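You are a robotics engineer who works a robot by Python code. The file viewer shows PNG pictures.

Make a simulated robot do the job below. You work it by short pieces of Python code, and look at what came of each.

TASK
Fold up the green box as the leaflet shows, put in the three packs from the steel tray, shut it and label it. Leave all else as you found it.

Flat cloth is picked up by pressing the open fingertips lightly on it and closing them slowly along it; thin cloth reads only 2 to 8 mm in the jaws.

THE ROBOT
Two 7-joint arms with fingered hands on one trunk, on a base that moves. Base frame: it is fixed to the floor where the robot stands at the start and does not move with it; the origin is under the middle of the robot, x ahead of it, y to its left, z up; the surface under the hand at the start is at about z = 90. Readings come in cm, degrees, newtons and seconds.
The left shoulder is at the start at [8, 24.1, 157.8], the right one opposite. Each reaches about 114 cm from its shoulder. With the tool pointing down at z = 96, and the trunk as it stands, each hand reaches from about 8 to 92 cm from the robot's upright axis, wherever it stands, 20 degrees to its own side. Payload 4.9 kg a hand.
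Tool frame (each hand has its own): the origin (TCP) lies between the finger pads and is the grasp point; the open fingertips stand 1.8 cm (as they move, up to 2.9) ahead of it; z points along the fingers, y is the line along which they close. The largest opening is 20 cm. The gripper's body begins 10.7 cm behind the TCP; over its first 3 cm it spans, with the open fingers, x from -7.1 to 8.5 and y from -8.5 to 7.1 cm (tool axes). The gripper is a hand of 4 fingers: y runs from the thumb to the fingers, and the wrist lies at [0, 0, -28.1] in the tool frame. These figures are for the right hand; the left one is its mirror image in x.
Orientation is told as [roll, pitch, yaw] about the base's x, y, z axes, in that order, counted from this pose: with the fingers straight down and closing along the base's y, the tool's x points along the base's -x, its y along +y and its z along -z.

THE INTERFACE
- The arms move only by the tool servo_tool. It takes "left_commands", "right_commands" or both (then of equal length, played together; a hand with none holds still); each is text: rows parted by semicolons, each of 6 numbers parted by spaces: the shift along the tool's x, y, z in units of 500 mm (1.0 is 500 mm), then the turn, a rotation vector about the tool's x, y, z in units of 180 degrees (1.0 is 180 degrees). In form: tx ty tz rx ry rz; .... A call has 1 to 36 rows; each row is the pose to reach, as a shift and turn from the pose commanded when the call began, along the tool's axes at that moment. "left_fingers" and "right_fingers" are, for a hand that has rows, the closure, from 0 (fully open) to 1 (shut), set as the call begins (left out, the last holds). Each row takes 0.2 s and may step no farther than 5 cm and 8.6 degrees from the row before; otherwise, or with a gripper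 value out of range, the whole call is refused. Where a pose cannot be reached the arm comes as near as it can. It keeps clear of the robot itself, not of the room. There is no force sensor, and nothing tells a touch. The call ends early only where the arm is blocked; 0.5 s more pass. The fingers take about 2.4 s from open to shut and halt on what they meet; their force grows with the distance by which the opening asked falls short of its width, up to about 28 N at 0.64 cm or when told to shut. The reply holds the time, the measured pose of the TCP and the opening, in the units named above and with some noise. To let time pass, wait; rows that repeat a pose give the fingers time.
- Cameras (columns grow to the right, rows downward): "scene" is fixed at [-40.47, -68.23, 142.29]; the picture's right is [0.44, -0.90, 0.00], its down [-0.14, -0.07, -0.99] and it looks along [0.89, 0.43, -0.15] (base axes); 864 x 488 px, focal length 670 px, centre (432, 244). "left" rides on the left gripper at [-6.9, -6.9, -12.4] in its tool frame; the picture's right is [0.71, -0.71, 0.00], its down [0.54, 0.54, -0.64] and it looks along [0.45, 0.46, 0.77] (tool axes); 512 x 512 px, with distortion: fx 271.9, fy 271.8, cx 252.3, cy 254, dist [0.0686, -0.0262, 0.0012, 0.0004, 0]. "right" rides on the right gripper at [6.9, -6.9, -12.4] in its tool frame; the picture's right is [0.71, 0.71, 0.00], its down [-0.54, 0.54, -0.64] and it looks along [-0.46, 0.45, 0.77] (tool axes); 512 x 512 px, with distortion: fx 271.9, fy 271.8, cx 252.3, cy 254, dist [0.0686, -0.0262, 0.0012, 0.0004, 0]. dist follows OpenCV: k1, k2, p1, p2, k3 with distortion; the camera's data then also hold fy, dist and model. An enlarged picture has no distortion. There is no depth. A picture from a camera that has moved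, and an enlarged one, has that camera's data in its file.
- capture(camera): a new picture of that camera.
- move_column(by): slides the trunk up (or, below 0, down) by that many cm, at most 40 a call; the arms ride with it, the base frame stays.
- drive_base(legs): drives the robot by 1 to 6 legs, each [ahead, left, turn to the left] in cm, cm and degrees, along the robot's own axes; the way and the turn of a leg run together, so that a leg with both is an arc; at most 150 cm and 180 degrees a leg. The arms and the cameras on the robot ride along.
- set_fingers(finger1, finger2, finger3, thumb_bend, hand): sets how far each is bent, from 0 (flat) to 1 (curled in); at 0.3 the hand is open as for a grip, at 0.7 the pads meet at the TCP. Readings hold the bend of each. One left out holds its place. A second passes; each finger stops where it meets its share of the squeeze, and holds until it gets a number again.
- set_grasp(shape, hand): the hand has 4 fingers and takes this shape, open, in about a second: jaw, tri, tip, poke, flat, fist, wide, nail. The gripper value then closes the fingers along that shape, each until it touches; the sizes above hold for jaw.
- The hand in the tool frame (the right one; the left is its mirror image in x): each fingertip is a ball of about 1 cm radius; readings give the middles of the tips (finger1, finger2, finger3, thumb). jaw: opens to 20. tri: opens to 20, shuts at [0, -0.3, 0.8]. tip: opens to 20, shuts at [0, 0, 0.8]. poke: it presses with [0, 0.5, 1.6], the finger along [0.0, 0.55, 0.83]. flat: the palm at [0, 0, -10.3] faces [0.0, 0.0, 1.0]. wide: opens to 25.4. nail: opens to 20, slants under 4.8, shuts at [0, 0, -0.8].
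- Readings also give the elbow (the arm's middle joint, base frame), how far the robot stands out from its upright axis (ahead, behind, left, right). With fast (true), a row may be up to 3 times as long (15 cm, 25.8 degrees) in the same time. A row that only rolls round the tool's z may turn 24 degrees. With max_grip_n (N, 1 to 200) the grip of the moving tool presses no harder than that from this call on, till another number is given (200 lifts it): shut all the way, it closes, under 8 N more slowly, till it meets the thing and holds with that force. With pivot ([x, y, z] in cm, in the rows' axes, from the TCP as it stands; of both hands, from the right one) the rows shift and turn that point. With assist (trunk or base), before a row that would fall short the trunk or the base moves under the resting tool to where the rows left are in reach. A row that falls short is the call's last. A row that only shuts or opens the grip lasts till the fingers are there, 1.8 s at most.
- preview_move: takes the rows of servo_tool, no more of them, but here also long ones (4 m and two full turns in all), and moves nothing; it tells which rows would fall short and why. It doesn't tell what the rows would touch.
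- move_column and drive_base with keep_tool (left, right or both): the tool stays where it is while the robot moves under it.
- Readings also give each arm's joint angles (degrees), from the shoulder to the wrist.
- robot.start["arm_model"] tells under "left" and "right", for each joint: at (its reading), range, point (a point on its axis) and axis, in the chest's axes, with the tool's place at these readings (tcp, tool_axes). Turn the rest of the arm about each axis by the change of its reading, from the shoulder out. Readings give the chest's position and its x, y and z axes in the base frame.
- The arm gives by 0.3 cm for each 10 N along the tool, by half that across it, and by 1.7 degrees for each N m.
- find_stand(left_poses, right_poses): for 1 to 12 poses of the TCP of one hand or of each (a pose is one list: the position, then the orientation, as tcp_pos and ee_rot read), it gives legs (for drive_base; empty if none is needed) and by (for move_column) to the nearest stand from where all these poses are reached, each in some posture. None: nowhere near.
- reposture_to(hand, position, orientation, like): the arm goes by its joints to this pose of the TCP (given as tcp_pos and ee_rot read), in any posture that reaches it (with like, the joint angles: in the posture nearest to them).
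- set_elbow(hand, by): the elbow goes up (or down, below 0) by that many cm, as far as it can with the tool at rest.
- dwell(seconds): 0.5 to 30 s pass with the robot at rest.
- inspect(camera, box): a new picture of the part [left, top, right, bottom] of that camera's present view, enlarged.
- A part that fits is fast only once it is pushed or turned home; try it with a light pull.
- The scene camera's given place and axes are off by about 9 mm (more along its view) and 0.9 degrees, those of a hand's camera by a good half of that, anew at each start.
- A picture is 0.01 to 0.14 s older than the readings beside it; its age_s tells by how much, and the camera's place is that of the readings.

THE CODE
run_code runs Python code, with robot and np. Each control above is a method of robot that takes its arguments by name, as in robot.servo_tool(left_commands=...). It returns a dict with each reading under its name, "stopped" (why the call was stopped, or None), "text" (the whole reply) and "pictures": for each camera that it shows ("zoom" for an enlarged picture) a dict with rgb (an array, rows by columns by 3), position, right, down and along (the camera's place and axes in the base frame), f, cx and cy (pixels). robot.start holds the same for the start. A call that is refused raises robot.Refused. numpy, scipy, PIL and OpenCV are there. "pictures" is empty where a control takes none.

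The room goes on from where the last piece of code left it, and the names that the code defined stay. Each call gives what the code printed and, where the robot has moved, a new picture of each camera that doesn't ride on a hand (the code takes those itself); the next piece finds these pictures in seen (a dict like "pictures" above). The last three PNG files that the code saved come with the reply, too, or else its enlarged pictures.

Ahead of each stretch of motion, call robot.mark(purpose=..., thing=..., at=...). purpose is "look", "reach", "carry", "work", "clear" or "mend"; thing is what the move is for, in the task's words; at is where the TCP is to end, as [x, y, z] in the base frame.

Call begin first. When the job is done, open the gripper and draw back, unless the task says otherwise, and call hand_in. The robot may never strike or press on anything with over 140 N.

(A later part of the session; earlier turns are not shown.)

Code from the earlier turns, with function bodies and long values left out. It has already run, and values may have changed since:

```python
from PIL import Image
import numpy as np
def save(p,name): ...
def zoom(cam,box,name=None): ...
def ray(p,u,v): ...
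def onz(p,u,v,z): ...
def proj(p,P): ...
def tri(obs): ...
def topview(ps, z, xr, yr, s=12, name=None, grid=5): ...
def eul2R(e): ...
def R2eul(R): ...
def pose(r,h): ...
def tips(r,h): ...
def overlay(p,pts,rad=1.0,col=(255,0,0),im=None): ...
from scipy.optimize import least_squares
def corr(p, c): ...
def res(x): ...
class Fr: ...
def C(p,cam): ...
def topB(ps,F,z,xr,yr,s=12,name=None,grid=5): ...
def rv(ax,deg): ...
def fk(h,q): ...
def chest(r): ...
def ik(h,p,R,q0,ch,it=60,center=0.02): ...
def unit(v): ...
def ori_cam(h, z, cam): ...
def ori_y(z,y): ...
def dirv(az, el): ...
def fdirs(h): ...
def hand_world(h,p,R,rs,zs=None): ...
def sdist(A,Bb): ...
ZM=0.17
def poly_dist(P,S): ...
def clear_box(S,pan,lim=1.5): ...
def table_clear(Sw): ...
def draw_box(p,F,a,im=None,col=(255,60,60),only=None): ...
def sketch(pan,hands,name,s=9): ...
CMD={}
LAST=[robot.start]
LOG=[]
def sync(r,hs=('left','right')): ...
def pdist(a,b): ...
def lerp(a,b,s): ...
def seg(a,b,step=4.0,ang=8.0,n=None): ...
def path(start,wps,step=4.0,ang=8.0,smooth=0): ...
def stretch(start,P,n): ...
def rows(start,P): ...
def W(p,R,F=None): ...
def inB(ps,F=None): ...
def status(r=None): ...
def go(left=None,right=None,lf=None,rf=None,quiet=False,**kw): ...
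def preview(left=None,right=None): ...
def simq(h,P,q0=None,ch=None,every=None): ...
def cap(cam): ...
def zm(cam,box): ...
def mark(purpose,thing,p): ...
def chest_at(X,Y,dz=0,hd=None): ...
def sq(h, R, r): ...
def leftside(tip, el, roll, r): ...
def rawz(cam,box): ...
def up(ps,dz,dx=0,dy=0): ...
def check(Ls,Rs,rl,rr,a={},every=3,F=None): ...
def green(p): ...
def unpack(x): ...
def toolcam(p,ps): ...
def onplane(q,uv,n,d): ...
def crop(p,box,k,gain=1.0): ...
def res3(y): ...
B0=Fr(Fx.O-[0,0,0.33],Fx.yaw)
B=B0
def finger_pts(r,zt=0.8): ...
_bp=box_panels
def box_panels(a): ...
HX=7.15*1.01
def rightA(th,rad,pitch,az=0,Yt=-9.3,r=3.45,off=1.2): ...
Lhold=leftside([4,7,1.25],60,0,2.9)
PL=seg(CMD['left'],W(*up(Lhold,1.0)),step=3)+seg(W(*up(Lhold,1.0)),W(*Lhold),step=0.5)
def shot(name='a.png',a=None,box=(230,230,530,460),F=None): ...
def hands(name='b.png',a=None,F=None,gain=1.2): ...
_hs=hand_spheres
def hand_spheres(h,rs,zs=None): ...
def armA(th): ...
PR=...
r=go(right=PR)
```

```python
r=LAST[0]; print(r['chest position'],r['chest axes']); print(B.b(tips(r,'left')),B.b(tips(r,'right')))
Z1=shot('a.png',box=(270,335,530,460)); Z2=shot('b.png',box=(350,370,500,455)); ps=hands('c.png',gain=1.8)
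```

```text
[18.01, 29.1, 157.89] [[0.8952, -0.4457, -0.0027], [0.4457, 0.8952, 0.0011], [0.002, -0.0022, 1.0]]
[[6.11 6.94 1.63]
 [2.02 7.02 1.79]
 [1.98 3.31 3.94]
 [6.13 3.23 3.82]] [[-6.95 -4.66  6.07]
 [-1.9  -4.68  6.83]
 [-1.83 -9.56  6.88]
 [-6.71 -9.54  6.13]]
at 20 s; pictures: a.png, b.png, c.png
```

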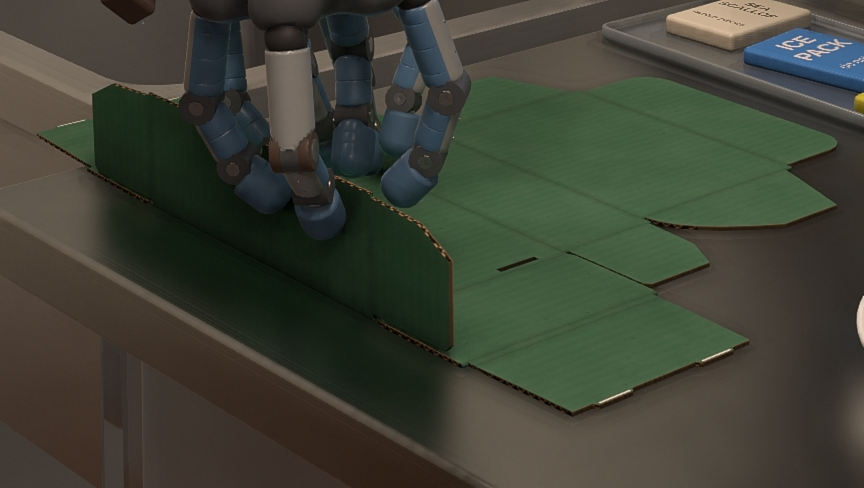

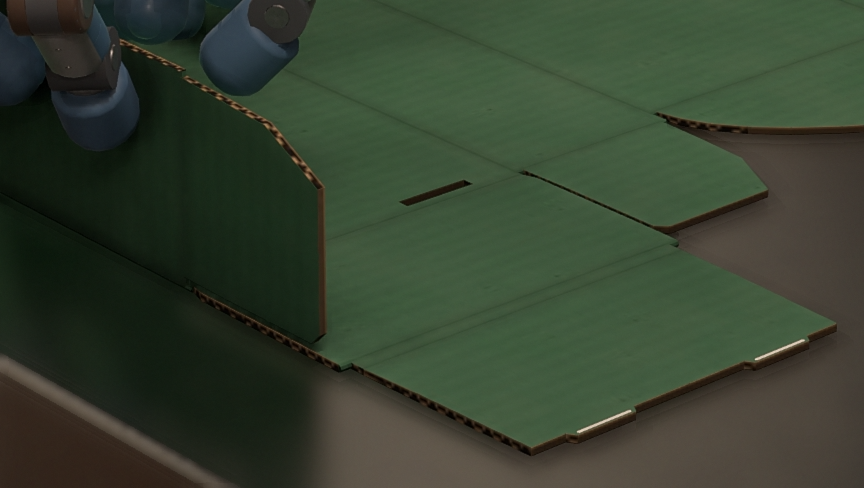

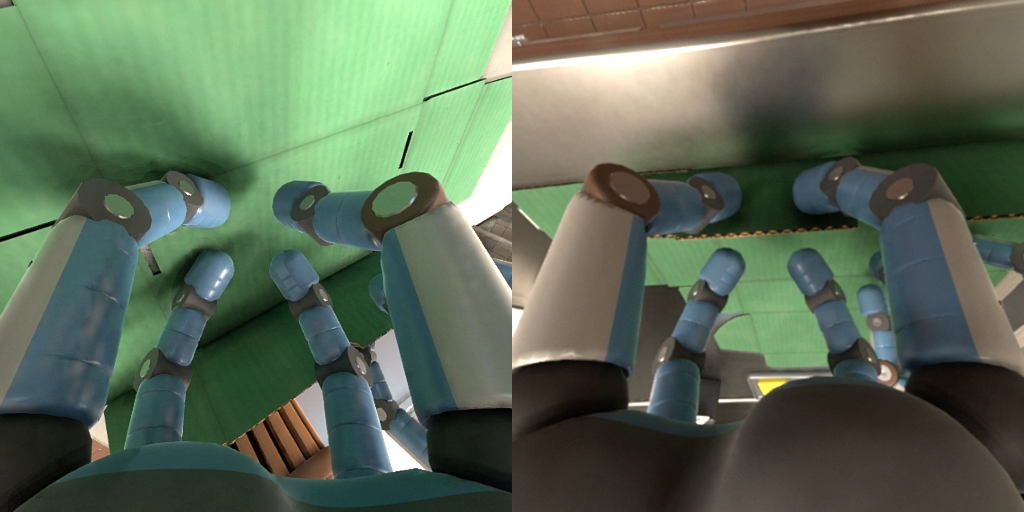

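```python
for a,t in LOG: print([l for l in t.split('\n') if l.startswith(('chest','left_fingertips','right_fingertips','robot x','trunk'))])
def box_T(a):
    g=lambda k:a.get(k,0.); T={}
    def H(T_,pt,ax,deg):
        R=rv(ax,deg); pt=np.array([pt[0],pt[1],ZM]); M=np.eye(4); M[:3,:3]=R; M[:3,3]=pt-R@pt; return T_@M
    I=np.eye(4); T['base']=I; T['front']=H(I,(-7.15,0),(0,1,0),g('f')); T['back']=H(I,(7.15,0),(0,-1,0),g('b'))
    T['lid']=H(T['back'],(14.35,0),(0,-1,0),g('l')); T['tuck']=H(T['lid'],(28.1,0),(0,-1,0),g('t'))
    for s,n in((1,'L'),(-1,'R')):
        T['ef'+n]=H(T['front'],(0,10.9*s),(s,0,0),g('ef'+n)); T['eb'+n]=H(T['back'],(0,10.9*s),(s,0,0),g('eb'+n)); T['d'+n]=H(T['lid'],(0,10.05*s),(s,0,0),g('d'+n))
        T['o'+n]=H(I,(0,11.15*s),(s,0,0),g('o'+n)); T['s'+n]=H(T['o'+n],(0,18.45*s),(s,0,0),g('s'+n)); T['i'+n]=H(T['s'+n],(0,19.1*s),(s,0,0),g('i'+n))
    return T
def bpt(a,pan,x,y,side=0):
    return 1.01*(box_T(a)[pan]@[x,y,ZM+0.15*side,1])[:3]
def mkF(v):
    F=Fr(B0.w([v[0],v[1],v[2]]),B0.yaw+v[3]); F.R=F.R@rv([0,1,0],v[4])@rv([1,0,0],v[5]); return F
STATE={'pose':np.zeros(6),'a':{}}
def fit(obs,free,a0=None,pose0=None,ps=(50,50,0.05,50,0.2,0.2),store=True):
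    a0=dict(STATE['a'] if a0 is None else a0); p0=np.array(STATE['pose'] if pose0 is None else pose0,float); pr=p0.copy(); pr[[2,4,5]]=0
    def un(v):
        a=dict(a0); a.update(zip(free,v[6:])); return mkF(v[:6]),a
    def res(v):
        F,a=un(v); r=[]
        for p,uv,*pt in obs:
            P=F.w(bpt(a,*pt)); k=((P-p['position'])@p['along'])/p['f']
            r+=list((proj(p,P)[0]-uv)*k/0.1)
        return np.r_[r,(v[:6]-pr)/ps,(v[6:]-[a0.get(k,0) for k in free])/100]
    s=least_squares(res,np.r_[p0,[a0.get(k,0) for k in free]],loss='soft_l1'); F,a=un(s.x)
    sd=np.sqrt(np.diag(np.linalg.inv(s.jac.T@s.jac)))
    print('pose',s.x[:6],{k:(round(a[k],1),round(e,1)) for k,e in zip(free,sd[6:])},'res mm',np.linalg.norm(s.fun[:2*len(obs)].reshape(-1,2),axis=1).round(1))
    if store: STATE['pose']=s.x[:6]; STATE['a']=a
    return F,a
obs=[(Z2,(531,447),'iR',-6.5,-26.2,1),(Z2,(836,324),'iR',6.5,-26.2,1),(Z2,(767,191),'ebR',12.5,-17.6,1),(Z2,(436,193),'base',3.75,-10.6,1),(Z1,(836,205),'dR',25.2,-16.4,1),(Z1,(38,131),'iL',-6.5,26.2,1),
(Z2,(321,188),'efR',-12.5,-17.6,0),(Z2,(268,122),'efR',-13.85,-15,0),(Z2,(184,72),'front',-14.3,-10.9,0),(Z1,(93,93),'efL',-12.5,17.6,-1),(Z1,(113,84),'efL',-13.85,15,0),
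(ps[0],(406,149),'base',3.75,-10.6,1),(ps[0],(426,99),'base',7.3,-11.1,1)]
F,a=fit(obs,['f','efL','efR','b'],{'f':95},ps=(50,50,1,50,5,5))
Image.fromarray(draw_box(Z1,F,a)).save('a.png')
```

```text
['left_fingertips: [[-2.76, 0.09, 0.83], [-0.01, 2.82, 0.82], [2.88, 0.0, 0.78], [0.02, -2.94, 0.78]]', 'right_fingertips: [[3.37, -0.01, 0.76], [-0.01, 3.46, 0.83], [-3.41, 0.01, 0.81], [0.02, -3.52, 0.78]]', 'trunk travel left (down, up): [-59.6, 24.4]', 'robot x, y, heading: [17.52, 29.53, -26.7]', 'chest position: [17.79, 29.28, 157.77]', 'chest axes: [[0.8951, -0.4458, -0.002], [0.4458, 0.8951, 0.0011], [0.0013, -0.0018, 1.0]]']
['left_fingertips: [[-2.79, -0.08, 0.72], [0.18, 2.85, 0.73], [2.96, -0.02, 0.72], [0.03, -2.95, 0.91]]', 'right_fingertips: [[3.37, -0.01, 0.76], [0.03, 3.46, 0.82], [-3.47, 0.07, 0.79], [0.02, -3.52, 0.78]]', 'trunk travel left (down, up): [-59.6, 24.4]', 'robot x, y, heading: [17.52, 29.54, -26.7]', 'chest position: [17.77, 29.34, 157.88]', 'chest axes: [[0.8952, -0.4456, -0.0016], [0.4456, 0.8952, 0.0006], [0.0011, -0.0012, 1.0]]']
['left_fingertips: [[-2.99, 0.11, 0.96], [-0.1, 2.99, 0.74], [2.96, -0.02, 0.72], [0.03, -2.95, 0.91]]', 'right_fingertips: [[3.66, -0.13, 0.82], [0.03, 3.46, 0.82], [-3.47, 0.07, 0.79], [0.04, -3.41, 0.81]]', 'trunk travel left (down, up): [-59.6, 24.4]', 'robot x, y, heading: [17.52, 29.53, -26.7]', 'chest position: [18.01, 29.1, 157.89]', 'chest axes: [[0.8952, -0.4457, -0.0027], [0.4457, 0.8952, 0.0011], [0.002, -0.0022, 1.0]]']
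pose [ 1.13 -0.48  0.08  5.3   0.51  0.22] {'f': (np.float64(88.3), np.float64(1.2)), 'efL': (np.float64(-0.1), np.float64(1.7)), 'efR': (np.float64(0.8), np.float64(1.5)), 'b': (np.float64(0.5), np.float64(0.7))} res mm [0.2 0.3 0.4 0.3 0.  1.  0.7 0.4 0.7 0.8 1.7 0.7 1. ]
at 20 s; pictures: a.png
```

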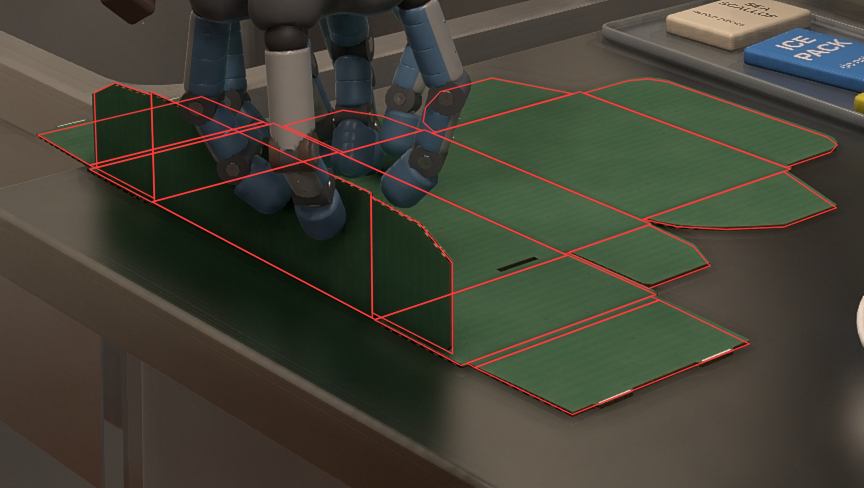

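```python
def setB():
    global B
    v=STATE['pose']; B=mkF([v[0],v[1],0,v[3],0,0]); return B
setB(); print(B.b(tips(LAST[0],'right')),B.b(tips(LAST[0],'left')))
def armA2(th,Yt=-8.4): return rightA(th,5.8,np.interp(th,[70,90,125],[80,82,92]),0,Yt=Yt,off=1.42)
PR=[W(*armA2(t)) for t in(94,100,106,111,115,118)]
check([CMD['left']],PR,2.9,3.45,{'f':118},every=5)
mark('work','front wall of the green box',PR[-1][0])
r=go(right=PR); print(r['right_fingertips'],r['left_fingertips'])
Z2=shot('a.png',a={'f':118},box=(350,370,500,455))
```

```text
[[-8.43 -3.41  6.07]
 [-3.41 -3.9   6.83]
 [-3.78 -8.76  6.88]
 [-8.65 -8.29  6.13]] [[5.64 6.93 1.63]
 [1.59 7.39 1.79]
 [1.2  3.7  3.94]
 [5.32 3.24 3.82]]
0 hh 3.1 tabL 0.0 tabR 4.8 L {'base': -0.3, 'back': 0.5, 'oL': 1.4} R {'front': -1.0, 'efR': 1.2}
5 hh 3.6 tabL 0.0 tabR 4.7 L {'base': -0.3, 'back': 0.5, 'oL': 1.4} R {'front': 0.0}
left B [3.51 5.84 3.51] err [0.08 0.02 0.54] [ 0.15 -0.52  0.17] w 3.91 q [-60.3, 43.1, 93.1, 84.6, -16.9, -97.8, 106.8] bend [0.62, 0.62, 0.62, 0.62]
right B [-3.31 -6.15  6.93] err [-0.   -0.19  0.17] [-0.21  0.21 -0.  ] w 5.04 q [-6.5, 10.3, -10.9, 99.9, 1.8, -110.1, -32.0] bend [0.6, 0.6, 0.6, 0.6]
t 21.2 stopped None
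[[3.46, -0.05, 0.83], [0.03, 3.46, 0.82], [-3.47, 0.07, 0.79], [-0.01, -3.46, 0.73]] [[-2.97, 0.2, 0.87], [0.0, 3.0, 0.81], [2.96, -0.02, 0.72], [0.03, -2.95, 0.91]]
at 21 s; pictures: scene, a.png
```

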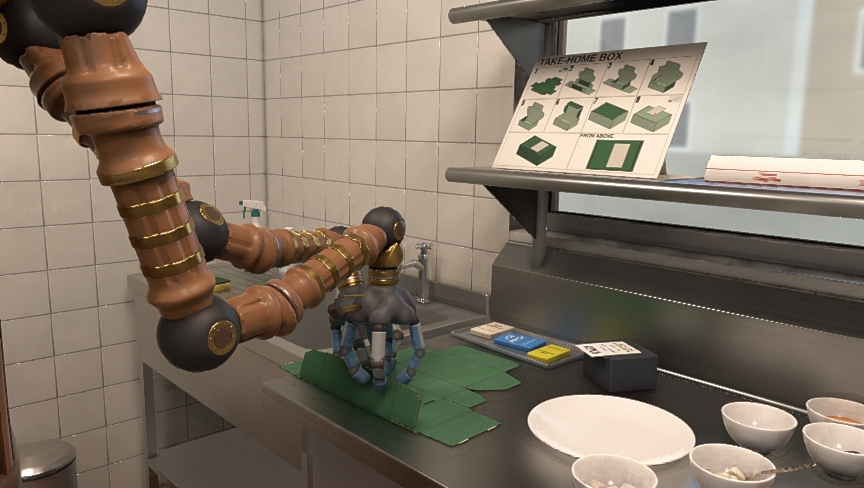

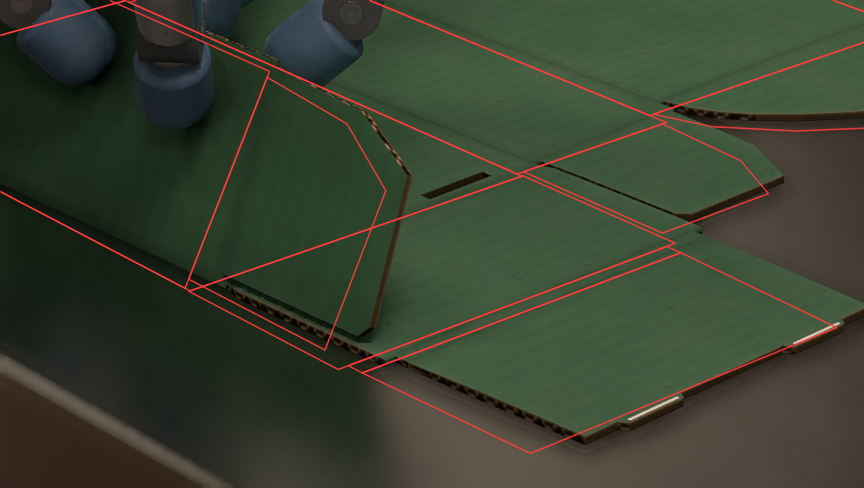

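```python
Z1=zm('scene',(270,335,530,460))
obs=[(Z2,(585,435),'iR',-6.5,-26.2,1),(Z2,(783,178),'ebR',12.5,-17.6,1),(Z2,(456,185),'base',3.75,-10.6,1),(Z2,(652,406),'iR',-3.8,-26.35,1),(Z2,(817,333),'iR',3.8,-26.35,1),(Z2,(410,176),'efR',-12.5,-17.6,0),(Z2,(367,112),'efR',-13.85,-15,0)]
F,a=fit(obs,['f'],{'f':105},ps=(50,50,.3,50,2,1)); setB()
print(B.b(tips(LAST[0],'right')),B.b(tips(LAST[0],'left')))
Image.fromarray(draw_box(Z1,F,a)).save('a.png')
```

```text
pose [ 1.56 -0.58  0.01  8.24  0.51  0.05] {'f': (np.float64(110.6), np.float64(1.7))} res mm [0.4 0.1 0.1 0.4 0.  0.8 0.6]
[[-6.4  -3.29  6.1 ]
 [-1.49 -3.48  6.09]
 [-1.67 -8.35  6.14]
 [-6.6  -8.15  6.21]] [[5.56 7.03 1.65]
 [1.51 7.52 1.73]
 [1.02 3.93 3.91]
 [5.11 3.26 3.78]]
at 21 s; pictures: a.png
```

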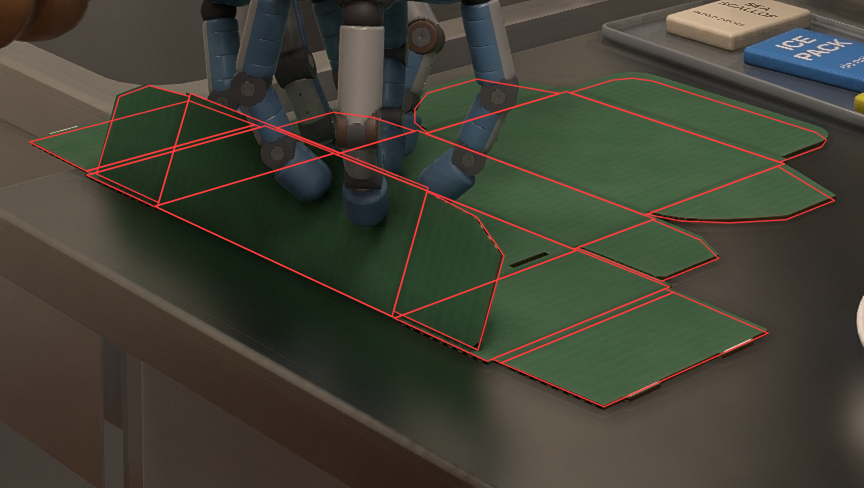

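```python
Rv=ori_cam('right',[0,0,-1],[-1,0,0])
tg=W([-7.8,-5.6,6.6],Rv); PR=seg(CMD['right'],tg,step=1.5)
mark('work','front wall of the green box',PR[-1][0])
r=go(right=PR); print(B.b(tips(r,'right')),r['left_fingertips'])
Z2=shot('a.png',a={'f':90},box=(350,370,500,455)); ps=hands('b.png',{'f':90},gain=1.8)
```

```text
left B [3.33 5.83 3.5 ] err [0.03 0.04 0.53] [ 0.2  -0.12  0.17] w 3.93 q [-60.2, 43.1, 93.0, 84.5, -17.1, -97.9, 106.8] bend [0.62, 0.62, 0.62, 0.62]
right B [-7.8  -5.82  6.8 ] err [ 0.   -0.22  0.2 ] [-0.07 -0.21  0.35] w 5.01 q [-6.0, 5.5, -11.3, 105.6, 1.1, -110.7, -35.3] bend [0.61, 0.6, 0.6, 0.6]
t 22.3 stopped None
[[-10.2   -3.3    5.96]
 [ -5.39  -3.34   5.98]
 [ -5.28  -8.21   6.02]
 [-10.22  -8.29   6.06]] [[-2.96, 0.02, 0.84], [0.0, 3.0, 0.81], [2.96, -0.02, 0.72], [0.03, -2.95, 0.91]]
at 22 s; pictures: scene, a.png, b.png
```

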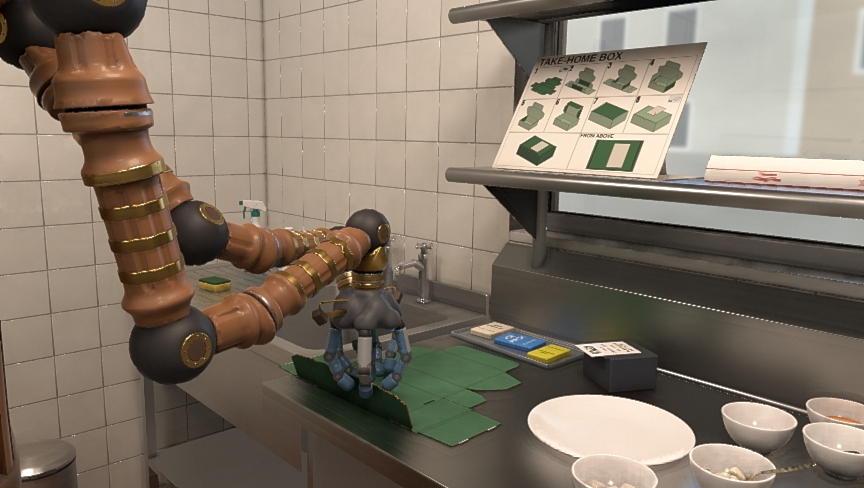

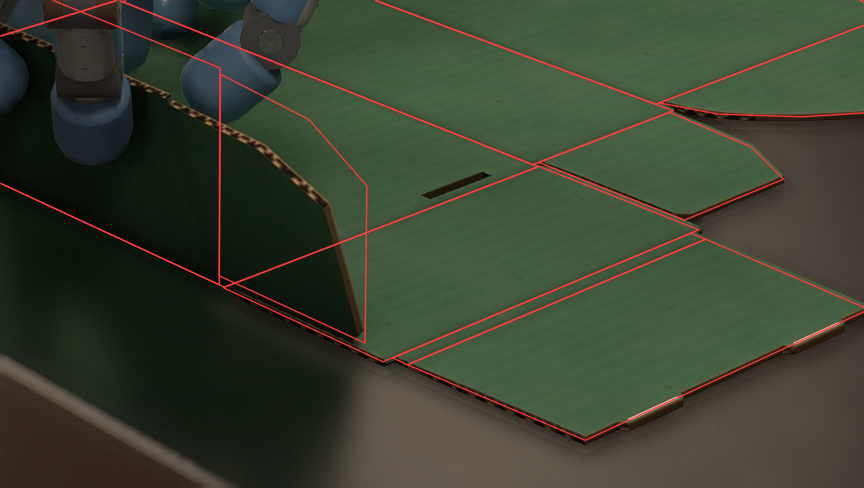

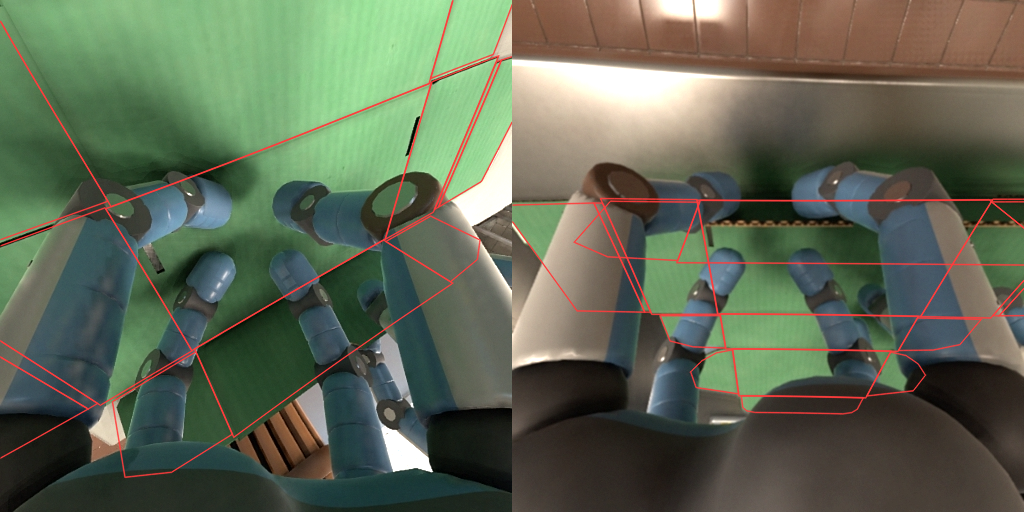

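```python
tg=W(*rightA(52,5.9,72,0,Yt=-8.1,off=1.42)); PR=seg(CMD['right'],tg,step=1.5,ang=7)
mark('work','front wall of the green box',PR[-1][0])
r=go(right=PR); print(B.b(tips(r,'right')),r['left_fingertips'])
Z2=shot('a.png',a={'f':60},box=(350,370,500,455)); ps=hands('b.png',gain=1.8)
```

```text
left B [3.22 5.77 3.45] err [-0.08 -0.02  0.48] [ 0.2  -0.12  0.17] w 3.93 q [-60.1, 43.1, 92.9, 84.3, -17.1, -97.9, 106.9] bend [0.62, 0.62, 0.62, 0.62]
right B [-9.96 -5.77  5.74] err [-0.06 -0.11  0.28] [ 0.27  0.18 -0.1 ] w 5.04 q [-6.1, -8.7, -11.3, 117.0, -4.4, -90.6, -36.5] bend [0.6, 0.6, 0.6, 0.6]
t 23.5 stopped None
[[-11.98  -3.36   4.19]
 [ -7.39  -3.31   5.71]
 [ -7.34  -8.18   5.74]
 [-12.06  -8.21   4.28]] [[-2.96, 0.02, 0.84], [0.0, 3.0, 0.81], [2.96, -0.02, 0.72], [0.03, -2.95, 0.91]]
at 24 s; pictures: scene, a.png, b.png
```

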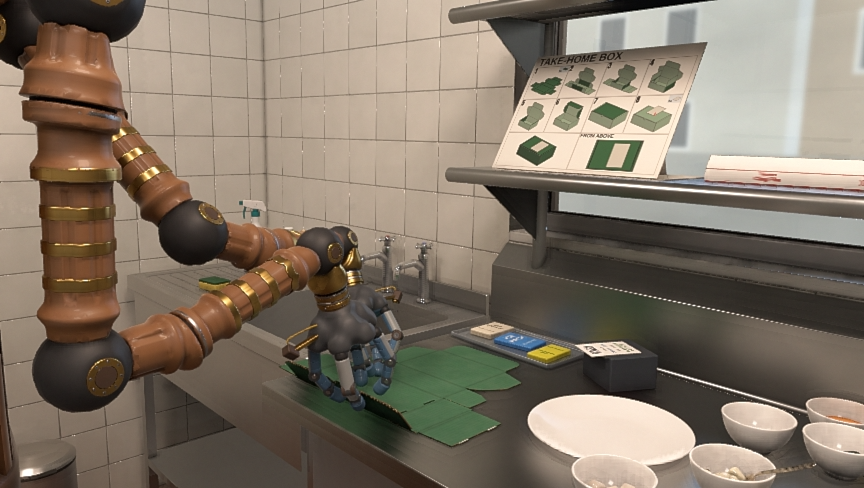

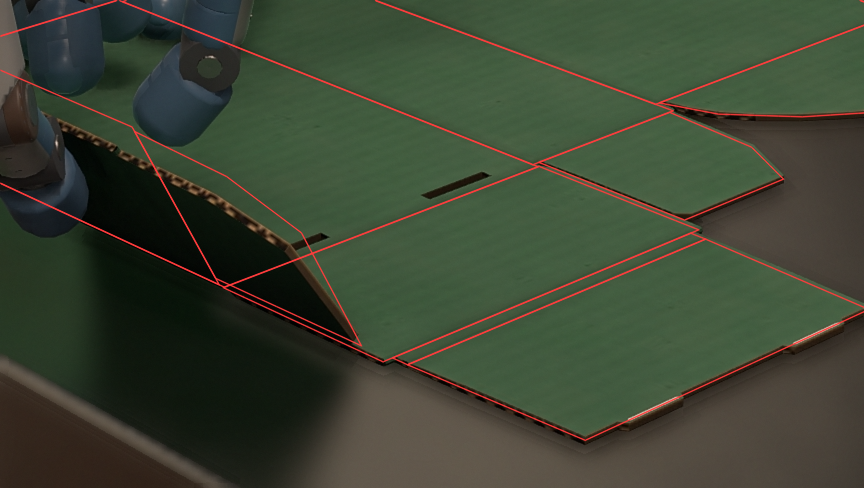

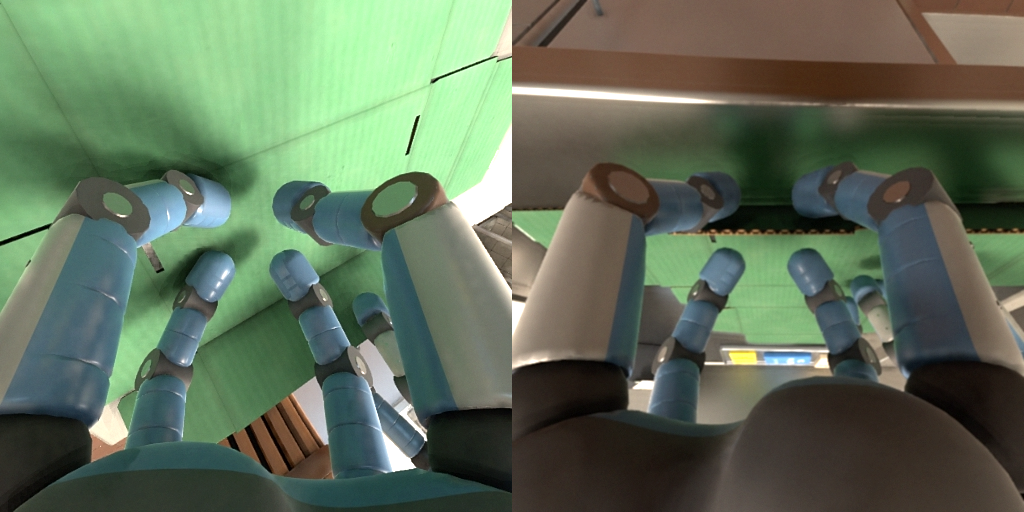

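```python
F,a=fit([(Z2,(585,435),'iR',-6.5,-26.2,1),(Z2,(783,178),'ebR',12.5,-17.6,1),(Z2,(456,185),'base',3.75,-10.6,1),(Z2,(289,245),'efR',-12.5,-17.6,0)],['f'],{'f':55},store=False)
PR=[W(*rightA(t,rad,pi,0,Yt=-8.1,off=1.42)) for t,rad,pi in((43,6,66),(34,6.1,60),(26,6.3,54))]
check([CMD['left']],PR,2.9,3.45,{'f':40},every=1)
r=go(right=PR); print(B.b(tips(r,'right')))
Z2=shot('a.png',a={'f':28},box=(350,370,500,455)); ps=hands('b.png',gain=1.8)
```

```text
pose [ 1.52 -0.63 -0.    8.16  0.07 -0.01] {'f': (np.float64(54.6), np.float64(1.4))} res mm [0.4 0.7 0.1 0.2]
0 hh 5.1 tabL 0.0 tabR 2.0 L {'base': -0.3, 'back': 0.5, 'oL': 1.4} R {'front': -0.3, 'efR': 1.1}
1 hh 6.1 tabL 0.0 tabR 1.2 L {'base': -0.3, 'back': 0.5, 'oL': 1.4} R {'front': 0.7}
2 hh 7.1 tabL 0.0 tabR 0.4 L {'base': -0.3, 'back': 0.5, 'oL': 1.4} R {'front': 0.4}
left B [3.28 5.73 3.5 ] err [-0.03 -0.05  0.53] [ 0.25 -0.2   0.27] w 3.9 q [-60.0, 43.2, 92.9, 84.2, -17.2, -97.9, 106.9] bend [0.62, 0.62, 0.62, 0.62]
right B [-11.85  -5.85   3.98] err [ 0.15 -0.19  0.24] [-0.01  0.1   0.04] w 5.07 q [-7.2, -22.7, -10.3, 120.0, -9.7, -62.0, -35.4] bend [0.6, 0.6, 0.6, 0.6]
t 24.8 stopped None
[[-13.37  -3.42   1.82]
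 [ -9.41  -3.38   4.73]
 [ -9.36  -8.26   4.8 ]
 [-13.4   -8.31   1.96]]
at 25 s; pictures: scene, a.png, b.png
```

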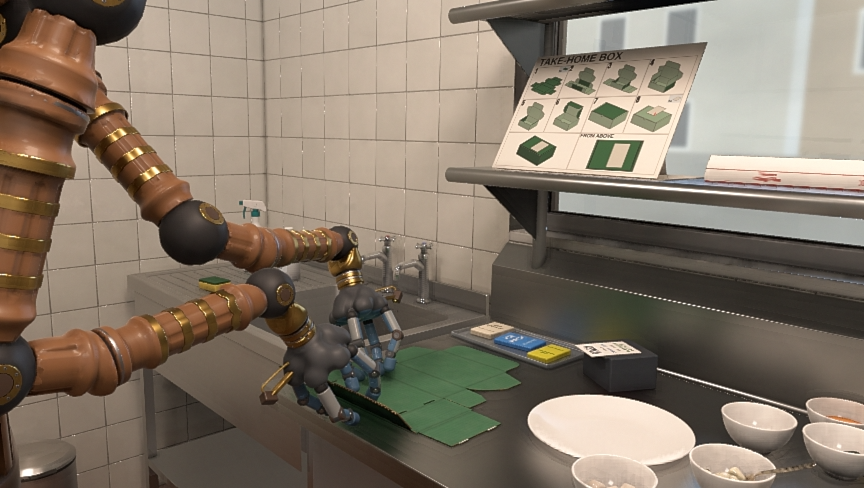

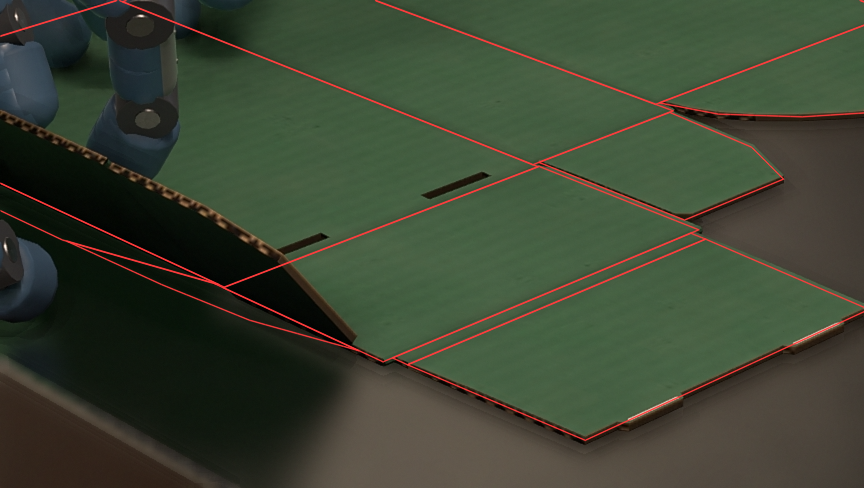

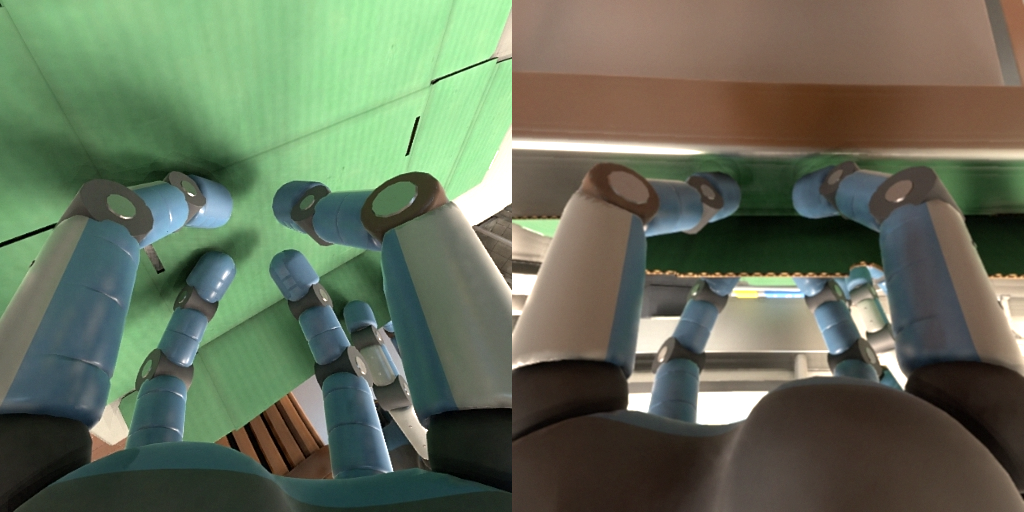

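```python
def armA3(th): return rightA(th,np.interp(th,[26,50],[6.3,5.8]),np.interp(th,[26,52,80,150],[54,68,78,86]),0,Yt=-8.1,off=1.42)
pl,Rl=inB(CMD['left']); print(pl)
Lh2=leftside([6.3,7.3,1.25-0.45],60,0,2.9)
PL=[W(pl+[0.2,0,0.6],Rl),lerp(W(pl+[0,0,0.7],Rl),W(*up(Lh2,1.1)),0.55),W(*up(Lh2,1.0)),W(*up(Lh2,0.3)),W(*Lh2)]
PR=[W(*armA3(t)) for t in(31,37,43,48,52,56,64,74,84,94,104,114,124,133,141,147,150)]
for i,t in((8,84),(11,114),(13,133),(16,150)): check([PL[-1]],[PR[i]],2.9,3.45,{'f':t})
print([np.round(pdist(a,b),1) for a,b in zip([CMD['left']]+PL,PL)]); preview(PL,PR)
```

```text
[3.3  5.79 2.97]
0 hh 4.3 tabL -0.5 tabR 4.5 L {'base': -0.8, 'back': -0.8, 'ebL': 1.0, 'oL': 1.1} R {'front': 0.0}
0 hh 2.8 tabL -0.5 tabR 4.8 L {'base': -0.8, 'back': -0.8, 'ebL': 1.0, 'oL': 1.1} R {'front': 0.0}
0 hh 2.4 tabL -0.5 tabR 4.1 L {'base': -0.8, 'back': -0.8, 'ebL': 1.0, 'oL': 1.1} R {'front': 0.0}
0 hh 2.7 tabL -0.5 tabR 3.0 L {'base': -0.8, 'front': 1.2, 'back': -0.8, 'efL': 1.0, 'ebL': 1.0, 'oL': 1.1} R {'front': 0.0}
[array([0.6, 0. ]), array([1.5, 4.5]), array([1.4, 3.7]), array([0.7, 0. ]), array([0.3, 0. ])]
every row is in reach
left fingertips at the last pose, as now bent (base frame): [[81.5, 3.0, 90.5], [77.5, 4.4, 90.5], [76.3, 0.9, 92.6], [80.3, -0.5, 92.6]]
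right fingertips at the last pose, as now bent (base frame): [[67.5, -3.4, 94.1], [72.2, -5.0, 94.4], [70.6, -9.7, 94.4], [65.9, -8.1, 94.1]]
at 25 s; pictures: scene
```

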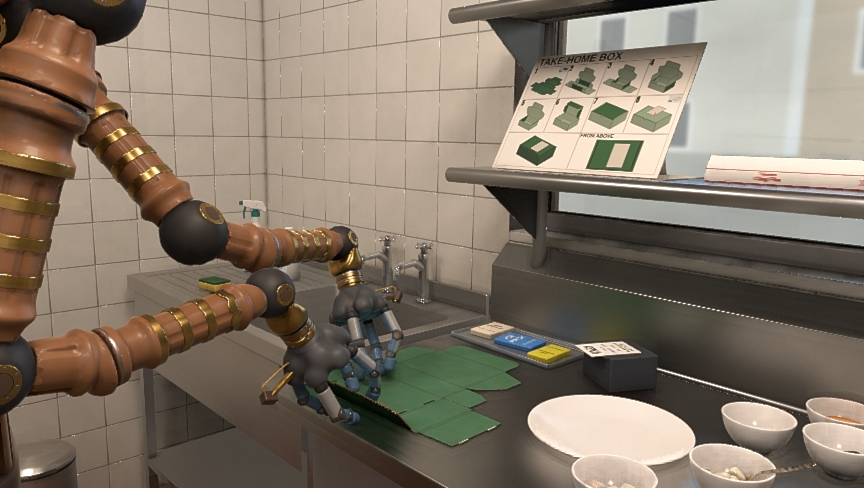

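```python
PL=[W(pl+[0.1,0,0.9],Rl),lerp(W(pl+[0,0,1.1],Rl),W(*up(Lh2,1.5)),0.55),W(*up(Lh2,1.3)),W(*up(Lh2,0.4)),W(*Lh2)]
mark('work','front wall of the green box',PR[-1][0])
r=go(PL,PR); print(B.b(tips(r,'right')),B.b(tips(r,'left')),r['left_fingertips'])
Z2=shot('a.png',a={'f':150},box=(350,370,500,455))
```

```text
left B [6.36 5.86 3.34] err [ 0.06 -0.06  0.82] [ 0.33 -0.51 -0.21] w 3.89 q [-57.8, 45.0, 93.6, 82.2, -17.7, -93.0, 111.9] bend [0.63, 0.63, 0.62, 0.62]
right B [-0.7  -5.82  5.71] err [-0.17 -0.16  0.44] [0.42 0.75 0.51] w 5.12 q [-6.1, 12.2, -10.9, 95.6, 2.1, -104.1, -35.7] bend [0.59, 0.6, 0.6, 0.6]
t 28.6 stopped None
[[-3.51 -3.37  4.8 ]
 [ 1.74 -3.32  5.04]
 [ 1.86 -8.19  5.04]
 [-3.08 -8.21  4.78]] [[8.42 7.19 1.68]
 [4.64 7.33 1.75]
 [4.27 3.68 3.74]
 [8.41 3.57 3.61]] [[-2.85, -0.04, 0.8], [-0.22, 2.68, 0.64], [2.96, -0.02, 0.72], [0.03, -2.95, 0.91]]
at 29 s; pictures: scene, a.png
```

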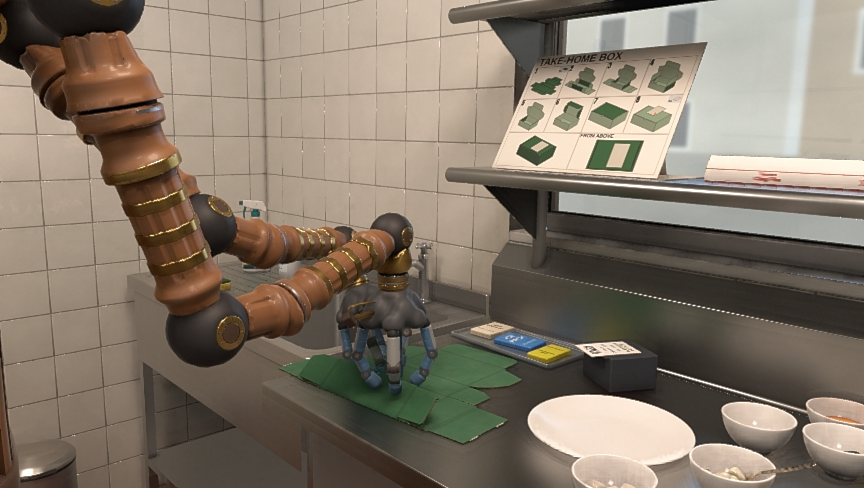

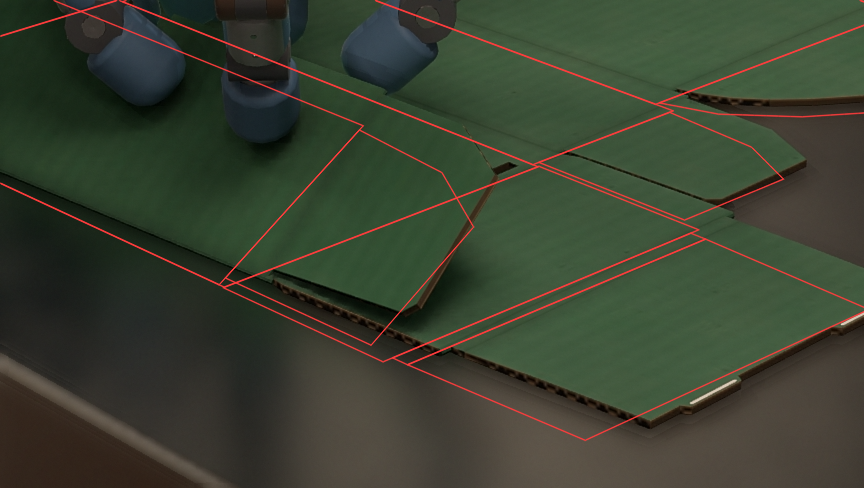

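```python
Z1=zm('scene',(270,335,530,460)); ps=hands('b.png',gain=1.6)
obs=[(Z2,(650,418),'iR',-6.5,-26.2,1),(Z2,(806,160),'ebR',12.5,-17.6,1),(Z2,(714,392),'iR',-3.8,-26.35,1),(Z2,(497,175),'efR',-12.5,-17.6,-1),(Z2,(465,127),'efR',-13.85,-15,-1),(Z2,(275,280),'oR',-7.2,-11.15,1),(Z2,(566,153),'base',7.3,-11.1,1),(Z2,(733,213),'oR',7.2,-18.45,1)]
F,a=fit(obs,['f'],{'f':130},ps=(50,50,1,50,5,1)); setB()
print(B.b(tips(LAST[0],'right')),B.b(tips(LAST[0],'left')))
Image.fromarray(draw_box(Z1,F,a)).save('a.png')
```

```text
pose [ 3.05 -0.06 -0.52 11.26  0.07 -0.11] {'f': (np.float64(132.0), np.float64(2.1))} res mm [0.7 0.5 0.5 3.6 2.2 0.6 0.4 0.5]
[[-5.24 -3.39  4.8 ]
 [ 0.01 -3.62  5.04]
 [-0.13 -8.49  5.04]
 [-5.06 -8.25  4.78]] [[7.23 6.52 1.68]
 [3.46 6.87 1.75]
 [2.9  3.24 3.74]
 [7.03 2.91 3.61]]
at 29 s; pictures: b.png, a.png
```

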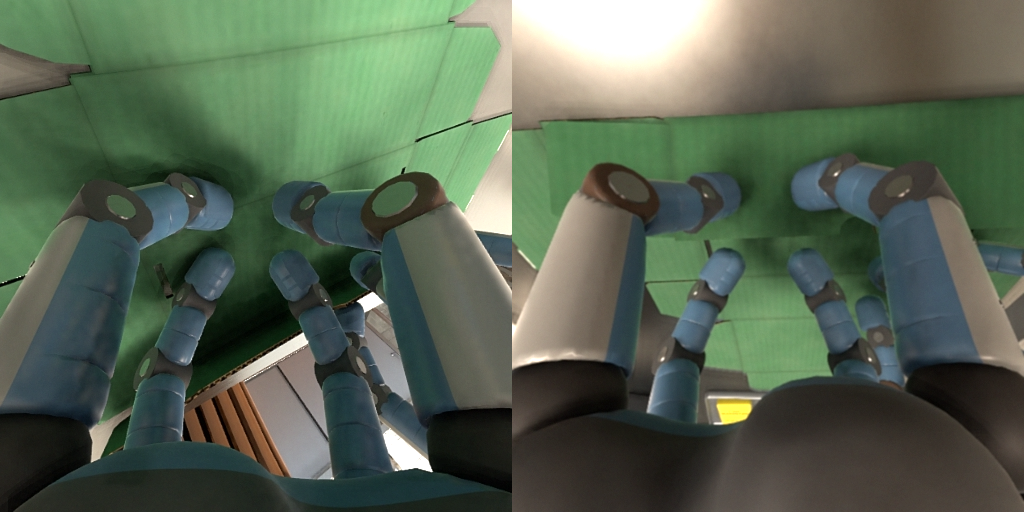

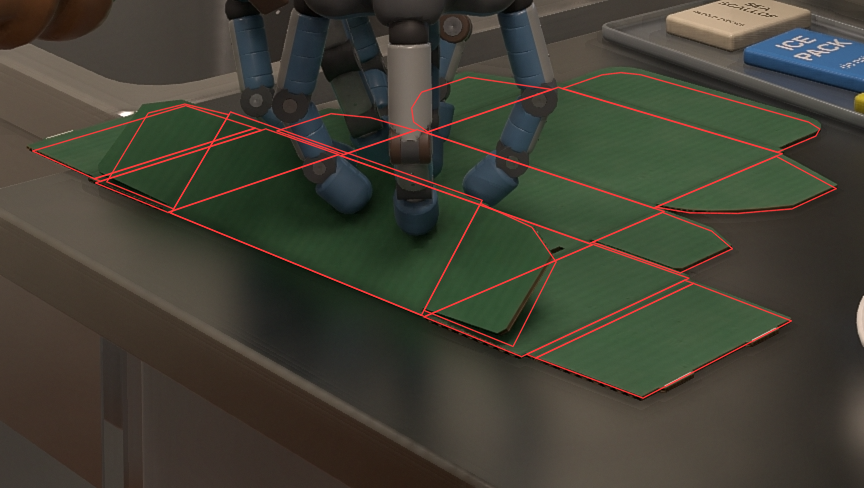

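```python
obs+= [(Z1,(28,147),'iL',-6.5,26.2,1),(Z1,(835,184),'dR',25.2,-16.4,1),(ps[0],(417,140),'base',7.3,-11.1,1),(ps[0],(90,72),'back',14.35,10.9,1),(ps[1],(157,121),'oR',-7.2,-11.15,1)]
F,a=fit(obs,['f','efR'],{'f':130},ps=(50,50,.1,50,3,.3)); setB(); print(B.b(tips(LAST[0],'right')))
PR=[W(*armA3(t)) for t in(128,118,106,94,82,70,61,56)]
PL=[CMD['left']]
r=go(PL,PR); print(B.b(tips(r,'right')),B.b(tips(r,'left')),r['left_fingertips'])
Z2=shot('a.png',a={'f':65},box=(350,370,500,455)); ps=hands('b.png',{'f':65},gain=1.6)
```

```text
pose [ 2.4  -0.89 -0.02 11.13  0.01 -0.11] {'f': (np.float64(143.5), np.float64(3.1)), 'efR': (np.float64(-10.9), np.float64(2.6))} res mm [0.8 1.2 0.3 0.8 0.9 1.5 0.9 0.8 0.6 2.3 1.8 9.4 3.9]
[[-4.44 -2.72  4.8 ]
 [ 0.81 -2.94  5.04]
 [ 0.68 -7.81  5.04]
 [-4.26 -7.58  4.78]]
left B [5.87 6.02 3.46] err [ 0.05 -0.05  0.94] [ 0.18 -0.37 -0.31] w 3.93 q [-57.6, 45.1, 93.3, 82.2, -17.9, -93.4, 112.0] bend [0.62, 0.62, 0.62, 0.62]
right B [-9.8  -5.63  5.76] err [-0.16  0.03 -0.03] [-0.05  0.03  0.14] w 5.08 q [-4.8, -8.9, -10.6, 116.7, -3.1, -87.3, -41.2] bend [0.6, 0.6, 0.6, 0.6]
t 31.5 stopped None
[[-11.82  -3.16   4.2 ]
 [ -7.25  -3.16   5.84]
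 [ -7.17  -8.03   5.9 ]
 [-11.82  -8.01   4.18]] [[8.04 7.29 1.75]
 [3.75 7.46 1.67]
 [3.67 3.95 3.87]
 [7.8  3.63 3.73]] [[-2.93, -0.02, 0.8], [0.13, 2.99, 0.88], [2.96, -0.02, 0.72], [0.03, -2.95, 0.91]]
at 31 s; pictures: scene, a.png, b.png
```

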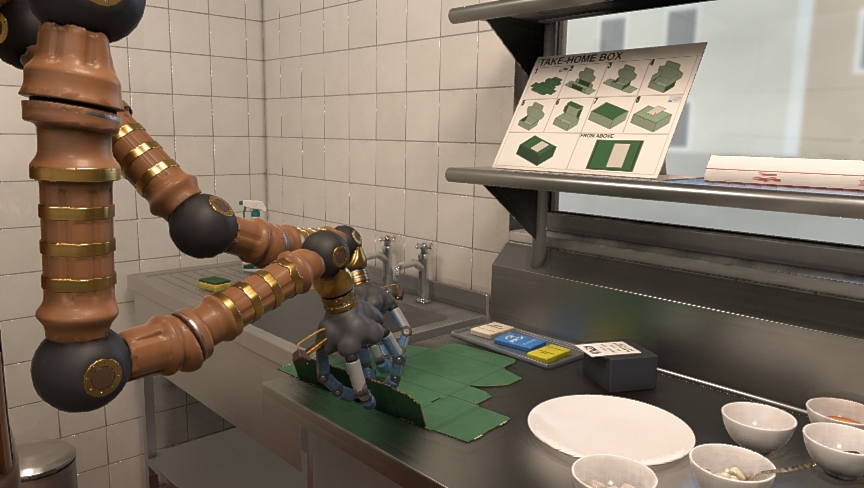

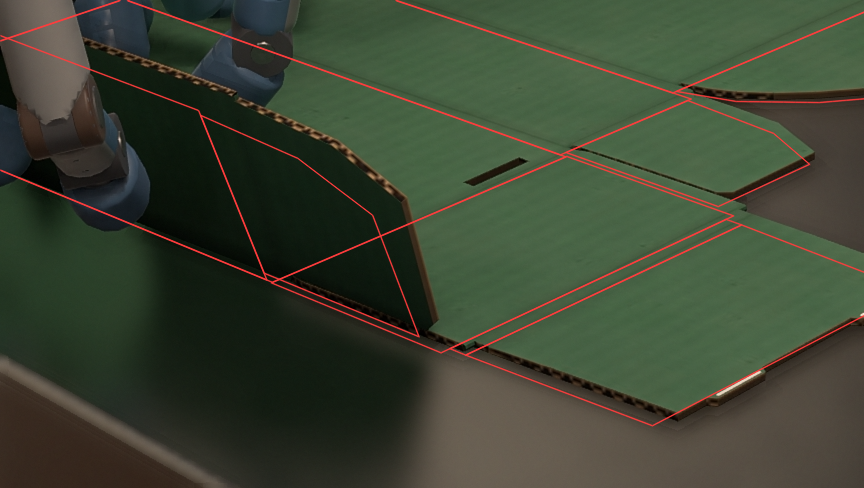

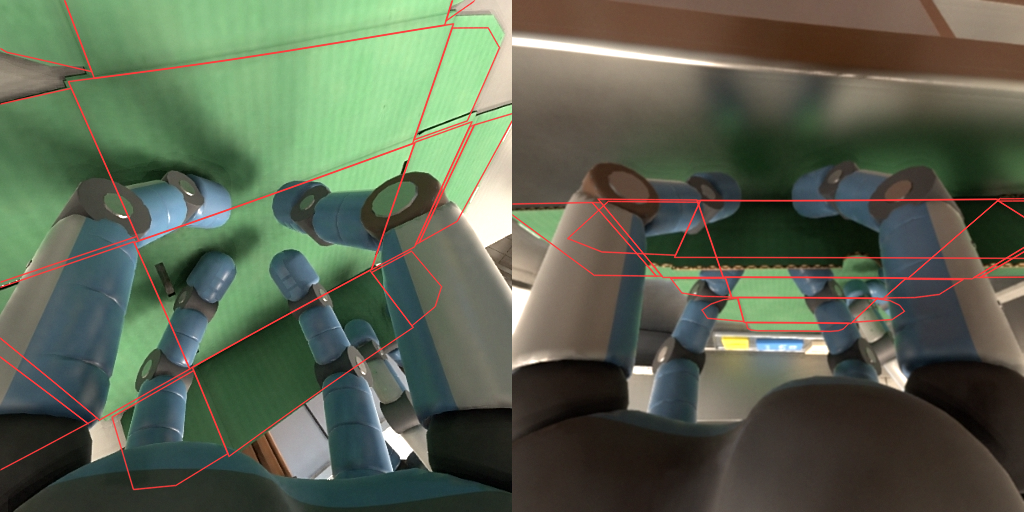

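```python
Z1=zm('scene',(270,335,530,460))
obs=[(Z2,(677,411),'iR',-6.5,-26.2,1),(Z2,(814,153),'ebR',12.5,-17.6,1),(Z2,(739,383),'iR',-3.8,-26.35,1),(Z2,(496,172),'base',3.75,-10.6,1),(Z2,(405,199),'efR',-12.5,-17.6,0),(Z2,(338,142),'efR',-13.85,-15,0),(Z2,(237,93),'front',-14.3,-10.9,0),(Z2,(570,147),'base',7.3,-11.1,1),(Z2,(745,207),'oR',7.2,-18.45,1),(ps[0],(419,133),'base',7.3,-11.1,1)]
F,a=fit(obs,['f','efR'],{'f':75},ps=(50,50,.05,50,.5,.2)); setB(); print(B.b(tips(LAST[0],'right')))
S=hand_world('right',*pose(LAST[0],'right'),3.45); print(clear_box(np.c_[B.b(S[:,:3]),S[:,3]],box_panels(a)))
Image.fromarray(draw_box(Z1,F,a)).save('a.png'); z=zm('right',[150,170,370,330]); Image.fromarray(np.clip(z['rgb']*2.0,0,255).astype(np.uint8)).save('b.png')
```

```text
pose [ 2.66 -0.9  -0.01 12.69  0.16  0.02] {'f': (np.float64(71.7), np.float64(1.2)), 'efR': (np.float64(-1.3), np.float64(1.3))} res mm [0.7 0.5 0.4 0.5 0.6 1.  0.2 1.6 0.9 1.7]
[[-12.16  -2.77   4.2 ]
 [ -7.58  -2.89   5.84]
 [ -7.64  -7.76   5.9 ]
 [-12.28  -7.62   4.18]]
{'front': -0.1}
at 31 s; pictures: a.png, b.png
```

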